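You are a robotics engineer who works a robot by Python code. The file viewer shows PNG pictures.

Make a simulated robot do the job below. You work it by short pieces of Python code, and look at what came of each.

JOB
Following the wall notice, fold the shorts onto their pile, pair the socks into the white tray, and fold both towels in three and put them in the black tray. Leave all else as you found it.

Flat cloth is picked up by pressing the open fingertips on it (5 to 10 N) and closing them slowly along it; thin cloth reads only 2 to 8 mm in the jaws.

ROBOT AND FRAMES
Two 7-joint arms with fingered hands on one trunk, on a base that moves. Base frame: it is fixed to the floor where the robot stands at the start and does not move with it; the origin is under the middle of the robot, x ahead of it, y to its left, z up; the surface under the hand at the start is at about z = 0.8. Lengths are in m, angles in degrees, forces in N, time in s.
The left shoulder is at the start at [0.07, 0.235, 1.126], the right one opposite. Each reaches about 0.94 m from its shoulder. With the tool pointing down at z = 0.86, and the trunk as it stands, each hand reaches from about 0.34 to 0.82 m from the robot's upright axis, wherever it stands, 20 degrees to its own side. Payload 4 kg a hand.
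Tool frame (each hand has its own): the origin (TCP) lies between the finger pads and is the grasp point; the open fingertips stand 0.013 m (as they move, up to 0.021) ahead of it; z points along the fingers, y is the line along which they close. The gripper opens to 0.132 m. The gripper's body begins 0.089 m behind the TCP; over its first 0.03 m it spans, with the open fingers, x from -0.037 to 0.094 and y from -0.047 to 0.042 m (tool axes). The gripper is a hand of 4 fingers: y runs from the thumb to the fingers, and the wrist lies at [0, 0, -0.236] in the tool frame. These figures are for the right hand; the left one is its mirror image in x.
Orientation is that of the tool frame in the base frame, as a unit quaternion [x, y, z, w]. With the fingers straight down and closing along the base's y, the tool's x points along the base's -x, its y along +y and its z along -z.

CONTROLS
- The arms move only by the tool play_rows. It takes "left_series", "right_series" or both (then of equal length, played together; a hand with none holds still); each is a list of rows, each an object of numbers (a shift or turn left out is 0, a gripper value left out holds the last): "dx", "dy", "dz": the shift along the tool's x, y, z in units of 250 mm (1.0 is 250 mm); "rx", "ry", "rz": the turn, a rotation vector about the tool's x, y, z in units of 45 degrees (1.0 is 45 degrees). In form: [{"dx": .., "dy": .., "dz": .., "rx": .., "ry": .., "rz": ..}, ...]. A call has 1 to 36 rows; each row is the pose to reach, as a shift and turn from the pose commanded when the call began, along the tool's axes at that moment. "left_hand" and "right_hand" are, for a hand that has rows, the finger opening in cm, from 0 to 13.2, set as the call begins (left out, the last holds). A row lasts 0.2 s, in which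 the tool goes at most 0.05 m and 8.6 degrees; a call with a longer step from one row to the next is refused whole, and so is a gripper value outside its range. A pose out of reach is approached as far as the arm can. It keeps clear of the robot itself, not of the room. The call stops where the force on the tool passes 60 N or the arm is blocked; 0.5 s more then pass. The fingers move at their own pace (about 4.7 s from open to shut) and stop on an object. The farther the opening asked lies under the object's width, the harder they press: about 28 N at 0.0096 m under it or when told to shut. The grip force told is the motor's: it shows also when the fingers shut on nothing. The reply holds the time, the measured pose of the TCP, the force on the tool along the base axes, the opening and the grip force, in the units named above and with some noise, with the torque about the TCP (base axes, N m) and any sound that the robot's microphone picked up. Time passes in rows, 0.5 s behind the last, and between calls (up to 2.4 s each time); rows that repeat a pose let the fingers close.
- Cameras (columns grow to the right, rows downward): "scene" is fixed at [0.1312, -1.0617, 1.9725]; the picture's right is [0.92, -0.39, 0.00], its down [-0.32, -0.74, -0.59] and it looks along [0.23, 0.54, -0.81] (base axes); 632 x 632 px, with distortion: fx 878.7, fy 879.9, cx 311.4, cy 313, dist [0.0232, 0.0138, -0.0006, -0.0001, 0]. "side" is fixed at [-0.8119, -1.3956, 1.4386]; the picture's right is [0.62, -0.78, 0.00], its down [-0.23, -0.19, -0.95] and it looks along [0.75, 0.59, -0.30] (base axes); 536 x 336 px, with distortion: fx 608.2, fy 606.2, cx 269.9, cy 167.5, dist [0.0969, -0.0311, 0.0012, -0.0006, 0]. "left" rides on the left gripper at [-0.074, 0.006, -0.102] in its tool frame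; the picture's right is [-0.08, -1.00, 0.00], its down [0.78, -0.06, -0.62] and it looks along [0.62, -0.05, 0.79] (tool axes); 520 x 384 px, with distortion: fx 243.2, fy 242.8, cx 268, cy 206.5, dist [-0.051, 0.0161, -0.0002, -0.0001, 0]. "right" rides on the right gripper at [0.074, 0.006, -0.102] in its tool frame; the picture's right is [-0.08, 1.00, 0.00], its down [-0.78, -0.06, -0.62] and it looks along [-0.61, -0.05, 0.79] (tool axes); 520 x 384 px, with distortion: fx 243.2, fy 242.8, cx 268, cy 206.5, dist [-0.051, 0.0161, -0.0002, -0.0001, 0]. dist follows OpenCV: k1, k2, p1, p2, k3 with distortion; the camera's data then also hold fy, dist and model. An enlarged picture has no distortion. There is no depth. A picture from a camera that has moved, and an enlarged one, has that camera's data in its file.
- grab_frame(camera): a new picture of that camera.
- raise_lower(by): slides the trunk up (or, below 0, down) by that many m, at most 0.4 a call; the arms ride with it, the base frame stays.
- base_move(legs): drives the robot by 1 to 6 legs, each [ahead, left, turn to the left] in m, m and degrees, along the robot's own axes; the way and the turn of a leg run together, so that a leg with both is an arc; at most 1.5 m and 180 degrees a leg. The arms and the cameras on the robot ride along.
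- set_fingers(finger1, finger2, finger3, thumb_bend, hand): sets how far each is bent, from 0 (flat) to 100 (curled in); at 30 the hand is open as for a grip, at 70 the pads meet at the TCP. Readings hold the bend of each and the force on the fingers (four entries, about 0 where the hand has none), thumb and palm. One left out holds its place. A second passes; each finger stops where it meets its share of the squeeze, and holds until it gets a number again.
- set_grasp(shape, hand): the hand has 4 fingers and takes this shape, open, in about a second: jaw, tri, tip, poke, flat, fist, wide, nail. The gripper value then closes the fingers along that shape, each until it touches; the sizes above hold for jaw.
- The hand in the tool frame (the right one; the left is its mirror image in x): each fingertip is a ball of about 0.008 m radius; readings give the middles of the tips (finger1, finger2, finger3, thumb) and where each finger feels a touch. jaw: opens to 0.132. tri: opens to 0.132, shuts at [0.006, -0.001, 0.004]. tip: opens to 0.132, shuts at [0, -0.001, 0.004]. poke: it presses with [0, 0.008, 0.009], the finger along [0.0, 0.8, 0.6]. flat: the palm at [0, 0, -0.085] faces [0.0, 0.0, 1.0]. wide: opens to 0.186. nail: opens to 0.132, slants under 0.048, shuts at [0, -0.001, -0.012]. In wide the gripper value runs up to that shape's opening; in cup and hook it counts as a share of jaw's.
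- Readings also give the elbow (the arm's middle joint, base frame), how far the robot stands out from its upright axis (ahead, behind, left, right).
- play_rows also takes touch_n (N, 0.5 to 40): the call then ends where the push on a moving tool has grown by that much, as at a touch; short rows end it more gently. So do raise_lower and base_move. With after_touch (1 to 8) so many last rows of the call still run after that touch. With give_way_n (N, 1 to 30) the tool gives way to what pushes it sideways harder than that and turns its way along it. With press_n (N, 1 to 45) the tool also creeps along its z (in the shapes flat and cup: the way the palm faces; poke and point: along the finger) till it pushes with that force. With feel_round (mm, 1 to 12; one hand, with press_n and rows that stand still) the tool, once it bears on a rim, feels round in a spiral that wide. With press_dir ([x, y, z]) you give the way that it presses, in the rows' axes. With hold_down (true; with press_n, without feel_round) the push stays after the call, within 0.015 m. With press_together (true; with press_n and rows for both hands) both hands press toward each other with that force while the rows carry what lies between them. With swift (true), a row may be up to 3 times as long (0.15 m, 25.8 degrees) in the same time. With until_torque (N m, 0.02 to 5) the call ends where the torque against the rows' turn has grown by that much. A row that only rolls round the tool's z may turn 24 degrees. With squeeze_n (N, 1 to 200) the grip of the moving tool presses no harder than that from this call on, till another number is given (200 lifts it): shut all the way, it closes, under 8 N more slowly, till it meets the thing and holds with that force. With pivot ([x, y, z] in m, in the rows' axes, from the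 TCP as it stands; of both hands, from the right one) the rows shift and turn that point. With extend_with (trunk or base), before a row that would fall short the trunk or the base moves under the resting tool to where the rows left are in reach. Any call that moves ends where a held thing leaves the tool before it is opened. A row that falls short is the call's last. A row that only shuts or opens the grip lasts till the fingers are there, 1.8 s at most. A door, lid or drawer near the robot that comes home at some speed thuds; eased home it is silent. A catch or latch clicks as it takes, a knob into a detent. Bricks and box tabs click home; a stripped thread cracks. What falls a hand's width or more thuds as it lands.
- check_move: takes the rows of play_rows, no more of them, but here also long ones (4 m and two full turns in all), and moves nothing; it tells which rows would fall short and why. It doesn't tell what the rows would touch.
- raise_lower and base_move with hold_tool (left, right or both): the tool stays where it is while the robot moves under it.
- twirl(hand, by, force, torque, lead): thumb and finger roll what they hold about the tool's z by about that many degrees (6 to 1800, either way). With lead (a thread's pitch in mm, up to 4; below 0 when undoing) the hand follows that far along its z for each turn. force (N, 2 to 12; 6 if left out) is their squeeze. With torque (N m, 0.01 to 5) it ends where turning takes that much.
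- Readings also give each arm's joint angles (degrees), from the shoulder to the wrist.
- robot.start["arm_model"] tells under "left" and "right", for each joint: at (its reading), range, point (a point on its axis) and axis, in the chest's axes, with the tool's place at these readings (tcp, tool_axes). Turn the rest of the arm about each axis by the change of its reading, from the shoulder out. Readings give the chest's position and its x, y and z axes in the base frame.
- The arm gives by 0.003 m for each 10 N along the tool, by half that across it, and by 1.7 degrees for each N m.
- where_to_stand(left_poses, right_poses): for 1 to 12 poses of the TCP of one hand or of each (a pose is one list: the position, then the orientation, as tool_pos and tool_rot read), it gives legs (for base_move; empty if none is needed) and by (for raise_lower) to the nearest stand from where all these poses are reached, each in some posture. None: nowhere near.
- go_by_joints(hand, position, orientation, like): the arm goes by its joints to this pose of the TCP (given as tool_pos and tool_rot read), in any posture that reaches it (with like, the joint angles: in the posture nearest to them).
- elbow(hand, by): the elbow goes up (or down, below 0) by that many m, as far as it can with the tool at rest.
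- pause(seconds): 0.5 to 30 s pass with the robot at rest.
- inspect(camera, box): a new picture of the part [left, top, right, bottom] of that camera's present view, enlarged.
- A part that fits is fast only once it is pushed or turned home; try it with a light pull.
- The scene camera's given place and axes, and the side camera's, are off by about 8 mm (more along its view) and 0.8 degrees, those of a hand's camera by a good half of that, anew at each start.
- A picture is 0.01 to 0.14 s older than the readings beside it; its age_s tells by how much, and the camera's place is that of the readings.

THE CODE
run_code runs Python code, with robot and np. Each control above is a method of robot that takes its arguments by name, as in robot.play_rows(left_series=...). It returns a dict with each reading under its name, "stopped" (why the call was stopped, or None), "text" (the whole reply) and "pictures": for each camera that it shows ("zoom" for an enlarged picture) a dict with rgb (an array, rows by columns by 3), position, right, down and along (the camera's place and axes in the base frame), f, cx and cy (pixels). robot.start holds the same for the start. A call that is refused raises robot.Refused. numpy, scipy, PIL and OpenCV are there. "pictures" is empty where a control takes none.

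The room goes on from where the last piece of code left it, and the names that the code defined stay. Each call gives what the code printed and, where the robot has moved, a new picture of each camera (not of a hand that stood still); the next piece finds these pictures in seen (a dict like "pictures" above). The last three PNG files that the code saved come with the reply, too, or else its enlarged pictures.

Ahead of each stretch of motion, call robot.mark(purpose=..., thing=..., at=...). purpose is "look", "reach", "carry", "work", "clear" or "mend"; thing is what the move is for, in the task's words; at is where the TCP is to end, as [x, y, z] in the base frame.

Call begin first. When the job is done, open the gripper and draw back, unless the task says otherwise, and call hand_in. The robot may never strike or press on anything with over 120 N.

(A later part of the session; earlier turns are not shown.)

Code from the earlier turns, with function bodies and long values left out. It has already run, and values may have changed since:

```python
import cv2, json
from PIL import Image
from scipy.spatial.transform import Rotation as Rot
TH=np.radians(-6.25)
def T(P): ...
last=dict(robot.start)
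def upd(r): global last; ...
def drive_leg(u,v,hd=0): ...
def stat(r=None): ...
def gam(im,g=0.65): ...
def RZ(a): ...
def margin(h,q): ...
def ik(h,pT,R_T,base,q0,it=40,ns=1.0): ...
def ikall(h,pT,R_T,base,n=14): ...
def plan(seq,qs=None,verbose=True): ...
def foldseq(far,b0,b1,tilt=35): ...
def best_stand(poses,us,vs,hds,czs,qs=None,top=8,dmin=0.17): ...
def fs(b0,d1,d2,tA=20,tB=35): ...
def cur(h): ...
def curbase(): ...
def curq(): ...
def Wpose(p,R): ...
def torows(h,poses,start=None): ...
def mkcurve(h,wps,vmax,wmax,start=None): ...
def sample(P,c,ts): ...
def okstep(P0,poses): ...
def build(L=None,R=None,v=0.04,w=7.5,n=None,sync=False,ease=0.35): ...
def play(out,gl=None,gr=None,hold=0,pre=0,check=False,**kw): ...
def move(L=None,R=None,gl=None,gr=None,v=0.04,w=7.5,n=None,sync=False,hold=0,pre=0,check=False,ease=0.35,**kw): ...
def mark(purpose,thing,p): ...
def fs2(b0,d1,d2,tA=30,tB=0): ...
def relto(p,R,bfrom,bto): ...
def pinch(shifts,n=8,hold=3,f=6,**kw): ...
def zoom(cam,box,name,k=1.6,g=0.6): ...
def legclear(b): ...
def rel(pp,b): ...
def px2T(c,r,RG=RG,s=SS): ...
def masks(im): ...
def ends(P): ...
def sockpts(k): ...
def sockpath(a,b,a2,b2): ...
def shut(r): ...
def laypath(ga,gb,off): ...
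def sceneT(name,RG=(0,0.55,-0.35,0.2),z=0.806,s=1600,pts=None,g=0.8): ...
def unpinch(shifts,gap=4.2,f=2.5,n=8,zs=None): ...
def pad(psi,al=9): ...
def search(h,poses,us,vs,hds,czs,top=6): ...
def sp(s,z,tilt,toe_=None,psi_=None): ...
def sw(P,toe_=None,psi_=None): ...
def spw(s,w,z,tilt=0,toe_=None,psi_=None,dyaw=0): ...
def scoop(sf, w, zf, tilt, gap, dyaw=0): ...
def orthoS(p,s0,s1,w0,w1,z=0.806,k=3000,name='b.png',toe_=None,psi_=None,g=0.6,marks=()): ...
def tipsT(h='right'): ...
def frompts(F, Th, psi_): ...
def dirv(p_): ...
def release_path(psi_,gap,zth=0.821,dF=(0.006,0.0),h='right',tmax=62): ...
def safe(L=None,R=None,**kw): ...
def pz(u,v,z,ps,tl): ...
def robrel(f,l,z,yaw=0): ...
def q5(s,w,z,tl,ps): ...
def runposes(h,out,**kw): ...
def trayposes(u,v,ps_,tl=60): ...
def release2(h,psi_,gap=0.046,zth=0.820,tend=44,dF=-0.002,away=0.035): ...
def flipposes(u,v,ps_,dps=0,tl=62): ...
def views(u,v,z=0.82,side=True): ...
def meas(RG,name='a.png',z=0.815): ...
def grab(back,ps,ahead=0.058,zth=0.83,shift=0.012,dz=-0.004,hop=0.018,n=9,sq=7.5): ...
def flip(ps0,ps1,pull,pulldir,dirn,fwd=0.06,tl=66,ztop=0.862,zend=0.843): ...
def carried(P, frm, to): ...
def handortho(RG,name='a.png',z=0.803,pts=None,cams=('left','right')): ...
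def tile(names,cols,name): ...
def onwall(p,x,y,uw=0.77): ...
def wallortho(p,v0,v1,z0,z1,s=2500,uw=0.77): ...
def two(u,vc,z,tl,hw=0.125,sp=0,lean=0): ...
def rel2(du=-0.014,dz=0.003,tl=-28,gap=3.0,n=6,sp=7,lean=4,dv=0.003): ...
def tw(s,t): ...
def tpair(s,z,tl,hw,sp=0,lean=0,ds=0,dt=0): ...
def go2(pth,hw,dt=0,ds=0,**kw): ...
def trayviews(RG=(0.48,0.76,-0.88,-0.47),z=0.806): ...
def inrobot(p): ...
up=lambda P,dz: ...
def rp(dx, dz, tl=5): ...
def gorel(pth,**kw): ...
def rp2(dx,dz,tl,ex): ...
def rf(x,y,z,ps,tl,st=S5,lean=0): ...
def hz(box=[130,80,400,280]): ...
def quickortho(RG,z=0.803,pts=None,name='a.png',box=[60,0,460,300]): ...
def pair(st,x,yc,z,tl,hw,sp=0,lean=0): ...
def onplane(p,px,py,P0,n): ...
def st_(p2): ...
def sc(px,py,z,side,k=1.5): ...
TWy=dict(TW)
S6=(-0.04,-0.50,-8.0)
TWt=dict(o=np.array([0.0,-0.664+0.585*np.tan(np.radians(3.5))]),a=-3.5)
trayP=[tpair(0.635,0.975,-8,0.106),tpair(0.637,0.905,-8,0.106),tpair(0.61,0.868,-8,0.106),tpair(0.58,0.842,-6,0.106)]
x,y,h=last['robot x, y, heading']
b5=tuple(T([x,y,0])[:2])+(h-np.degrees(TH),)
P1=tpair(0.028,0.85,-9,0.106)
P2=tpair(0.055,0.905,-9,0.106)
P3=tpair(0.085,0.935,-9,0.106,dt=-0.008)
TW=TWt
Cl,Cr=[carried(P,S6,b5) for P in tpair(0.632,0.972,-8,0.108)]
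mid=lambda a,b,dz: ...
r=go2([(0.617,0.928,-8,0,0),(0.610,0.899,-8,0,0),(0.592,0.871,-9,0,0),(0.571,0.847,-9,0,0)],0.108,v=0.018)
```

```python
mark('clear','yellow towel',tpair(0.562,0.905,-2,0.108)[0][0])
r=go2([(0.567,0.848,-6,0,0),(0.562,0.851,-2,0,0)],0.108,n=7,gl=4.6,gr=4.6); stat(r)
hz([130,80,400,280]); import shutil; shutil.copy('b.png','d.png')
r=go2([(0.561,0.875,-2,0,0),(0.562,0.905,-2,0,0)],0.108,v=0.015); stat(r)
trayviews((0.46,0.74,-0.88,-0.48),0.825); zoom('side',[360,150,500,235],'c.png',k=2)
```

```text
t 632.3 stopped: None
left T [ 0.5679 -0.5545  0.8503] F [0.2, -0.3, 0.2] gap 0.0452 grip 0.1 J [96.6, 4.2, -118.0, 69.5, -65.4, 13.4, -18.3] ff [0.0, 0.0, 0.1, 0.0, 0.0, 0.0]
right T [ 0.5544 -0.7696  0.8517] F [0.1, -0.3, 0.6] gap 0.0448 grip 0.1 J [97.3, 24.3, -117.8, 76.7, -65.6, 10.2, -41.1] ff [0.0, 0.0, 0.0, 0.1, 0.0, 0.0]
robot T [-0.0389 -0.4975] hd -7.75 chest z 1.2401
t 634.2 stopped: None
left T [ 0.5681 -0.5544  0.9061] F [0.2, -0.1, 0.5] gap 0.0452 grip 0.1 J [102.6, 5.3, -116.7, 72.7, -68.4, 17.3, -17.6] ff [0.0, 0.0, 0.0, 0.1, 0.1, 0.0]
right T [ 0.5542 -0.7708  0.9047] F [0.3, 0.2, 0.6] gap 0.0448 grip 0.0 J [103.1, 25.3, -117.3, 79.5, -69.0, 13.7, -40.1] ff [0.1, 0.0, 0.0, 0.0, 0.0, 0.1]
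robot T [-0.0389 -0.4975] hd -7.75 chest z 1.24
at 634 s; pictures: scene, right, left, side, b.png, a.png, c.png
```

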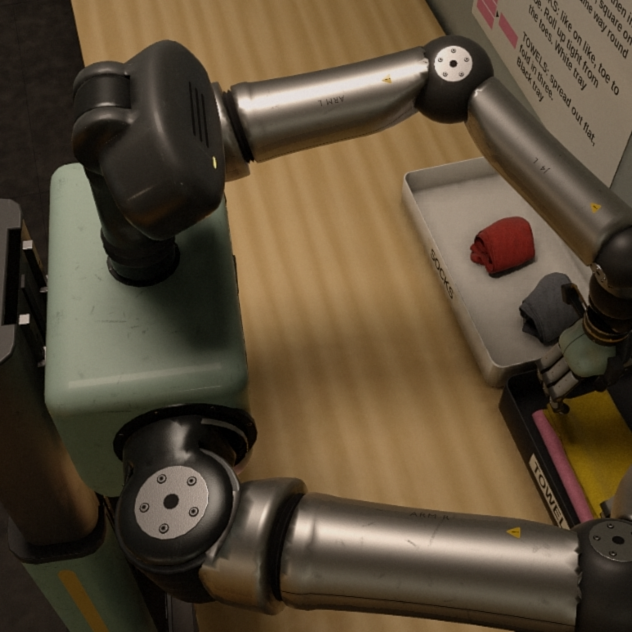

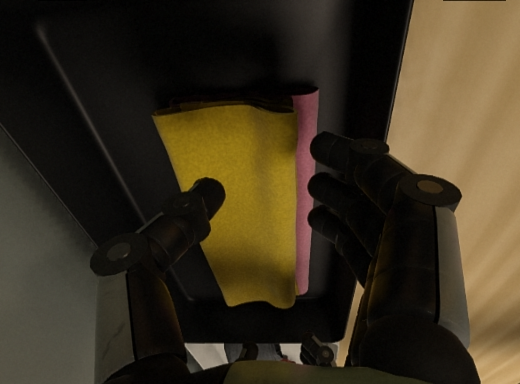

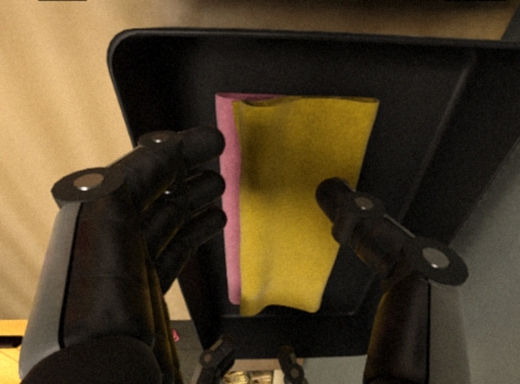

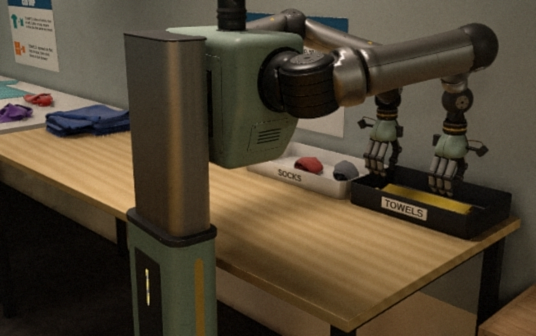

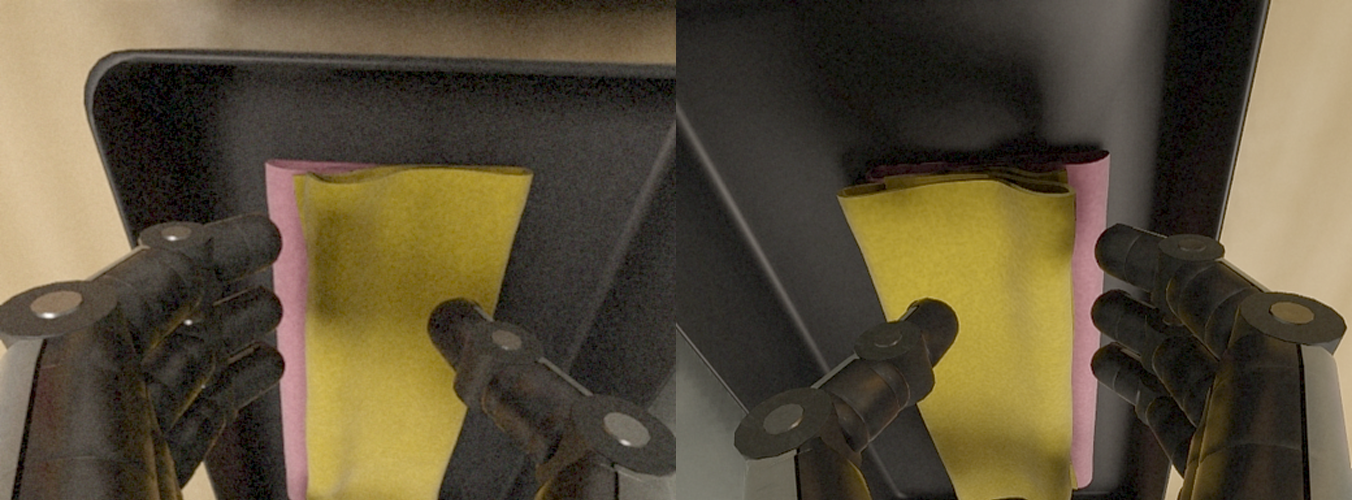

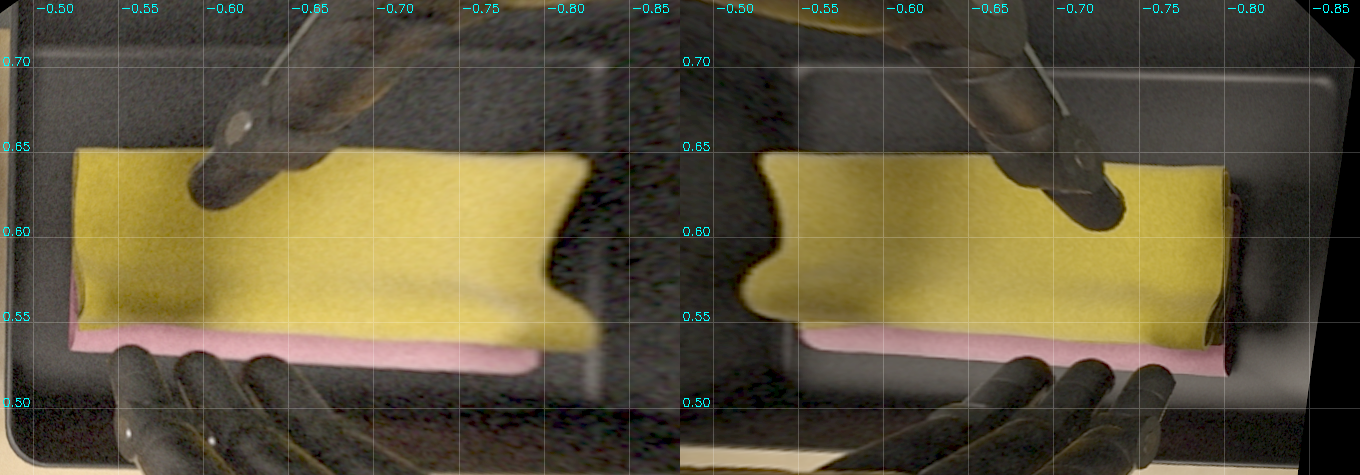

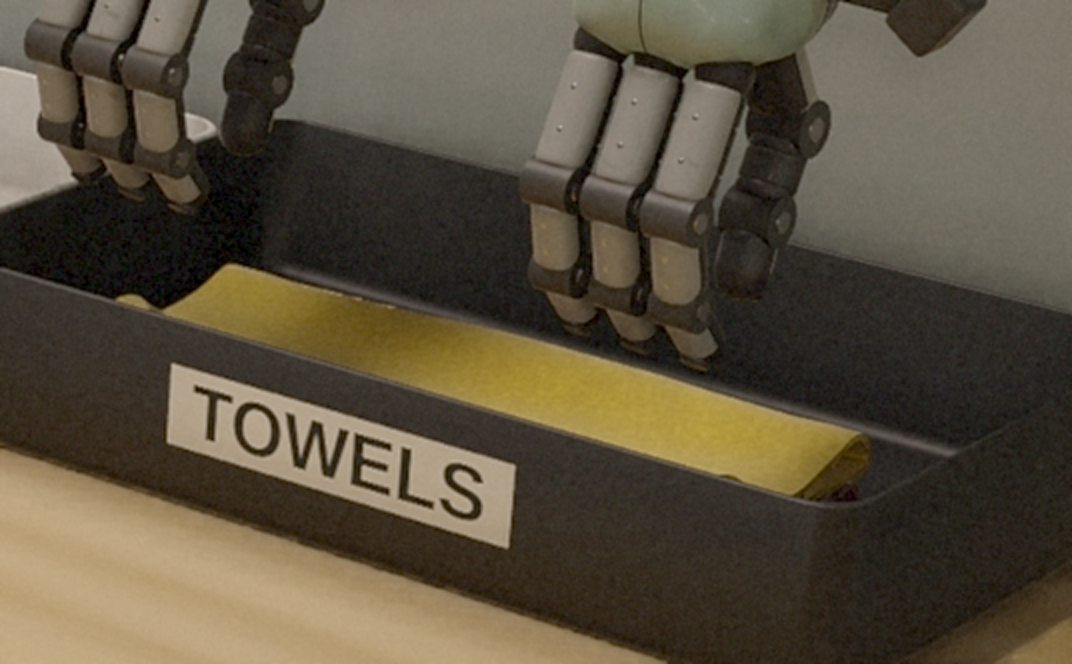

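```python
ims=[]
for c,box in (('left',[205,75,390,125]),('right',[145,75,330,130])):
    z=robot.inspect(camera=c,box=box)['pictures']['zoom']; H=z['rgb'].shape[0]
    im=gam(z['rgb'][H//4:3*H//4],0.42); ims.append(cv2.resize(im,(1240,int(1240*im.shape[0]/im.shape[1])),interpolation=cv2.INTER_CUBIC))
Image.fromarray(np.vstack(ims)).save('a.png')
x,y,h=last['robot x, y, heading']; b6=tuple(T([x,y,0])[:2])+(h-np.degrees(TH),)
E=pair(b6,0.43,0.0,1.0,0,0.19)
plan([(b6+(1.24,),)+E],qs=curq()); print(E[0][0],E[1][0])
```

```text
(np.float64(-0.03887099944711303), np.float64(-0.49748866861666563), np.float64(-7.75), 1.24)  l m=17 q=[128, 38, -124, 125, -67, 19, -8] el=[0.32, -0.11, 1.41] r m=17 q=[128, 39, -124, 125, -67, 19, -8] el=[0.2, -0.97, 1.4] d=0.37
[ 0.41282301 -0.36721005  1.        ] [ 0.36157966 -0.74373909  1.        ]
at 634 s; pictures: a.png
```

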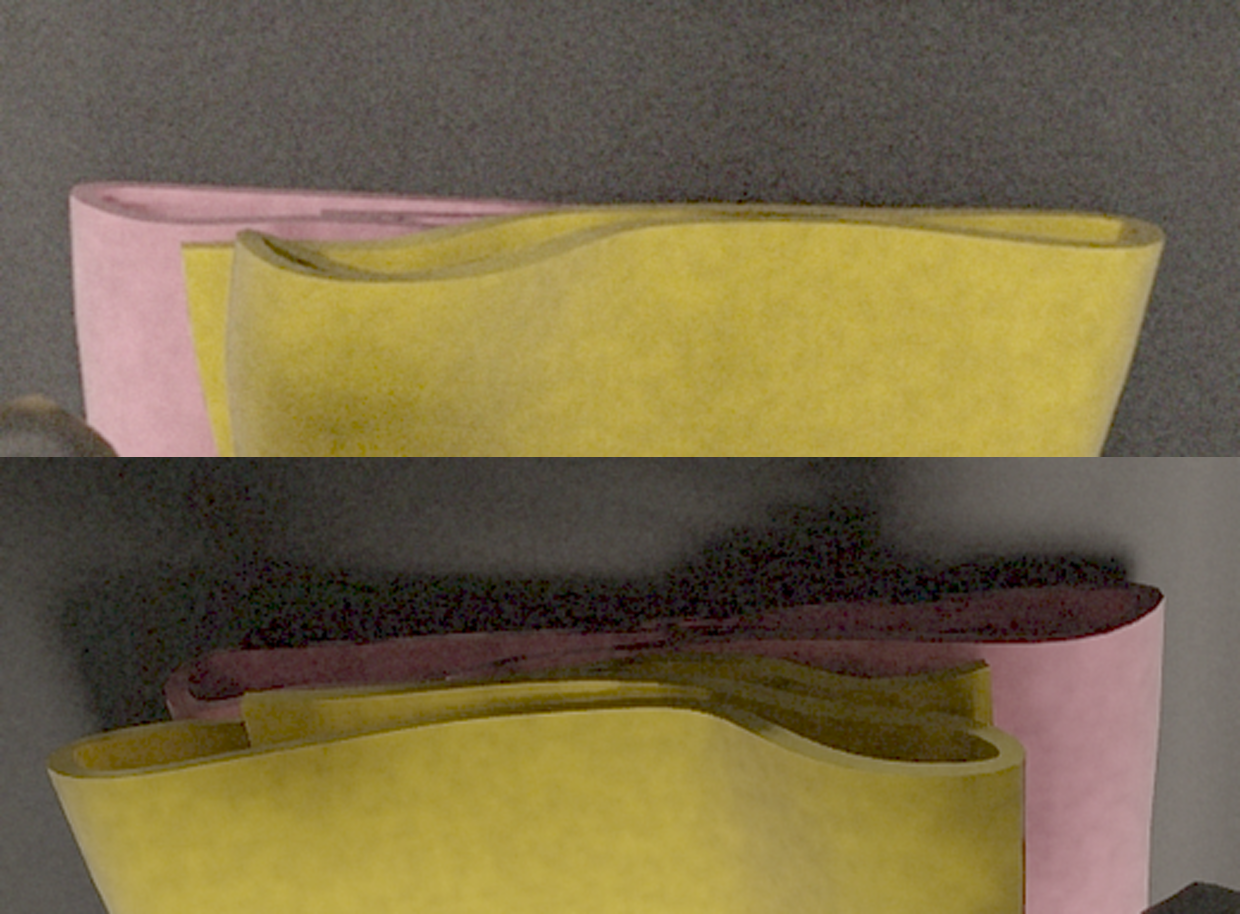

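```python
mark('clear','towels',E[0][0])
ML=(cur('left')[0]+np.array([-0.03,0.025,0.05]),cur('left')[1]); MR=(cur('right')[0]+np.array([-0.035,0.003,0.05]),cur('right')[1])
r=safe([ML,E[0]],[MR,E[1]],sync=True,v=0.03,gl=10,gr=10); stat(r)
zoom('side',[20,80,150,160],'a.png',k=2)
zoom('side',[240,135,520,250],'b.png',k=2.2)
zoom('left',[280,40,520,300],'c.png',k=1.8)
```

```text
t 637.1 stopped: None
left T [ 0.4125 -0.3666  1.0006] F [0.3, -0.4, 0.2] gap 0.0998 grip 0.1 J [125.1, 41.7, -118.4, 127.2, -71.5, 18.1, -7.5] ff [0.1, 0.0, 0.0, 0.1, 0.1, 0.0]
right T [ 0.3615 -0.7419  1.0006] F [0.2, 0.0, 0.7] gap 0.0988 grip 0.1 J [125.0, 39.8, -118.2, 126.9, -70.9, 18.1, -6.2] ff [0.0, 0.1, 0.0, 0.0, 0.1, 0.0]
robot T [-0.0389 -0.4975] hd -7.75 chest z 1.2401
at 637 s; pictures: scene, right, left, side, a.png, b.png, c.png
```

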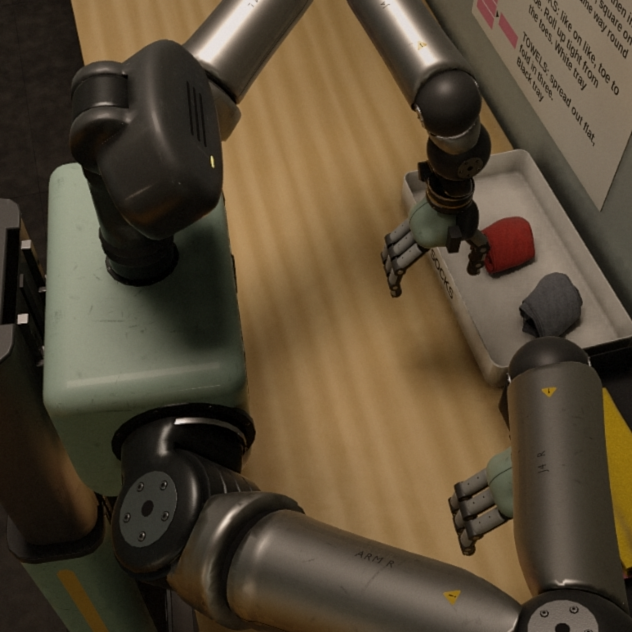

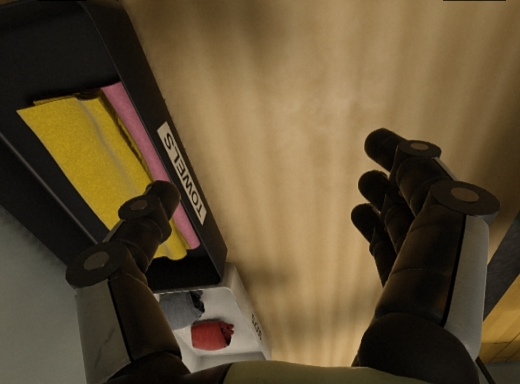

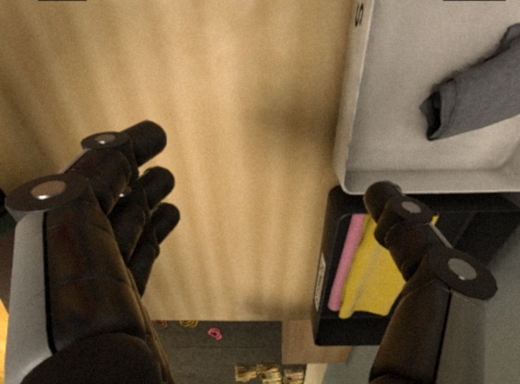

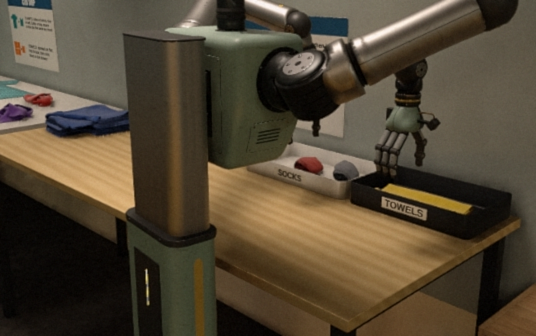

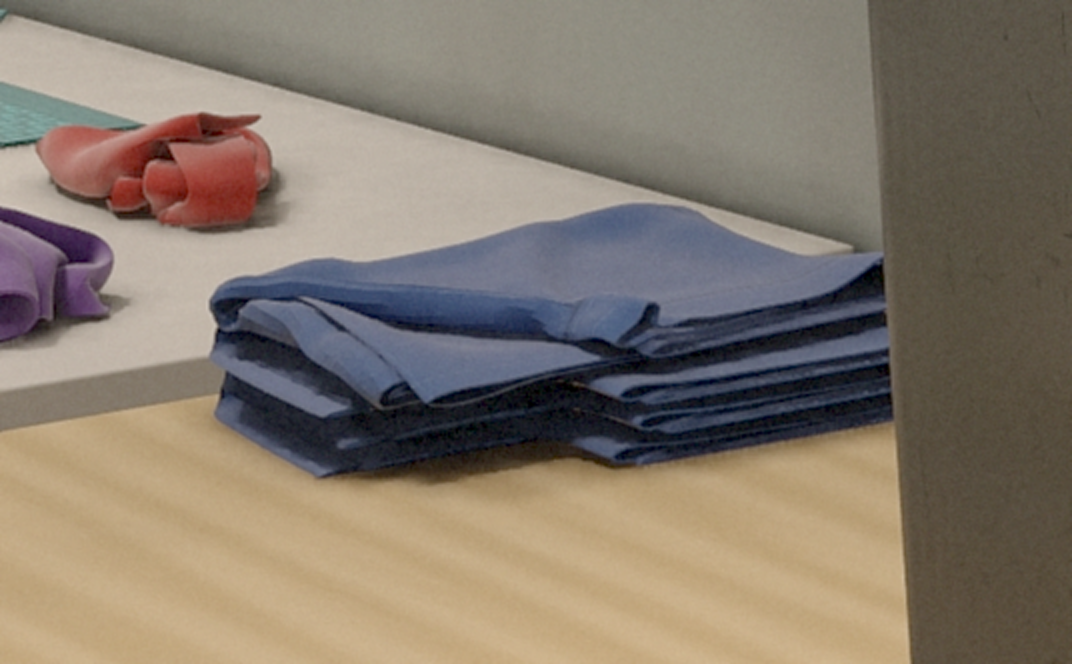

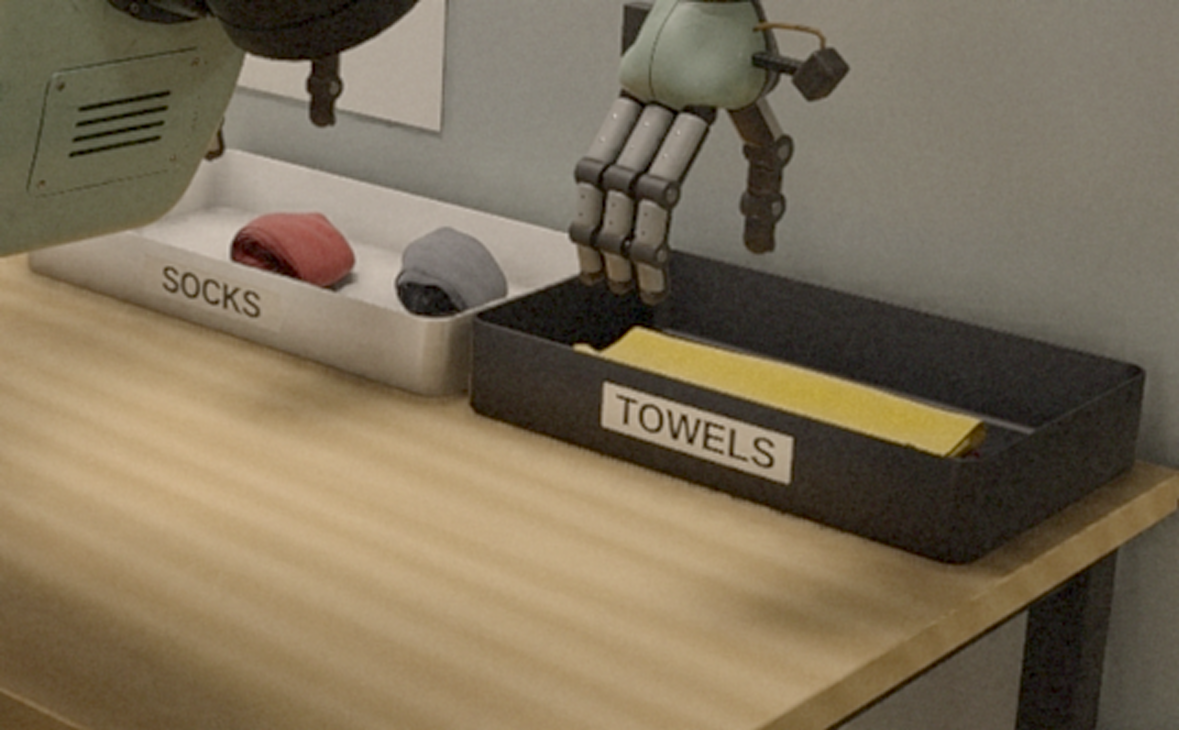

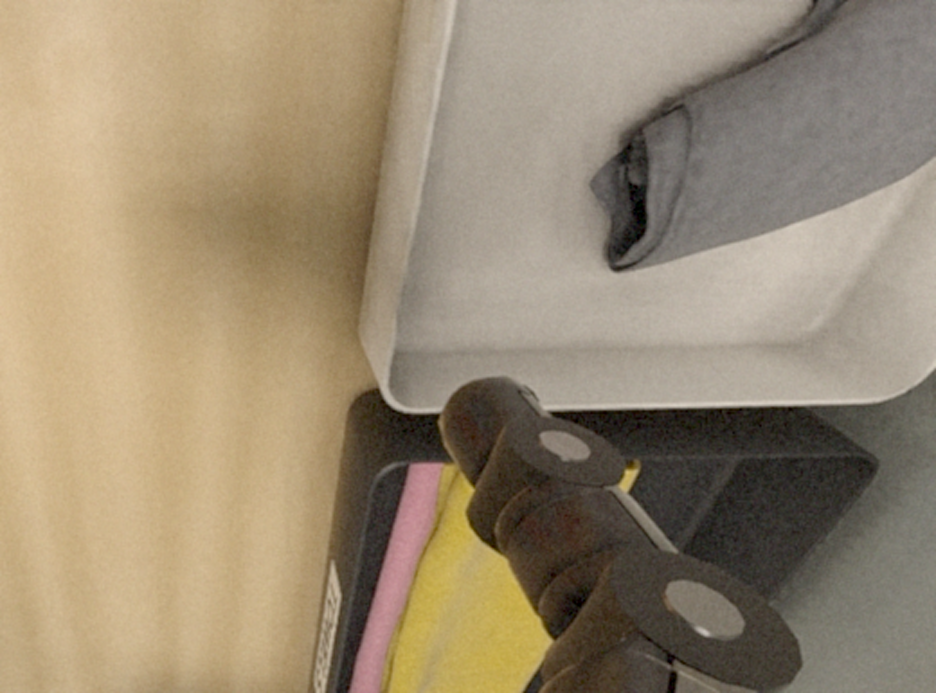

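Request:
hand_in()

```text
Handed in.
```

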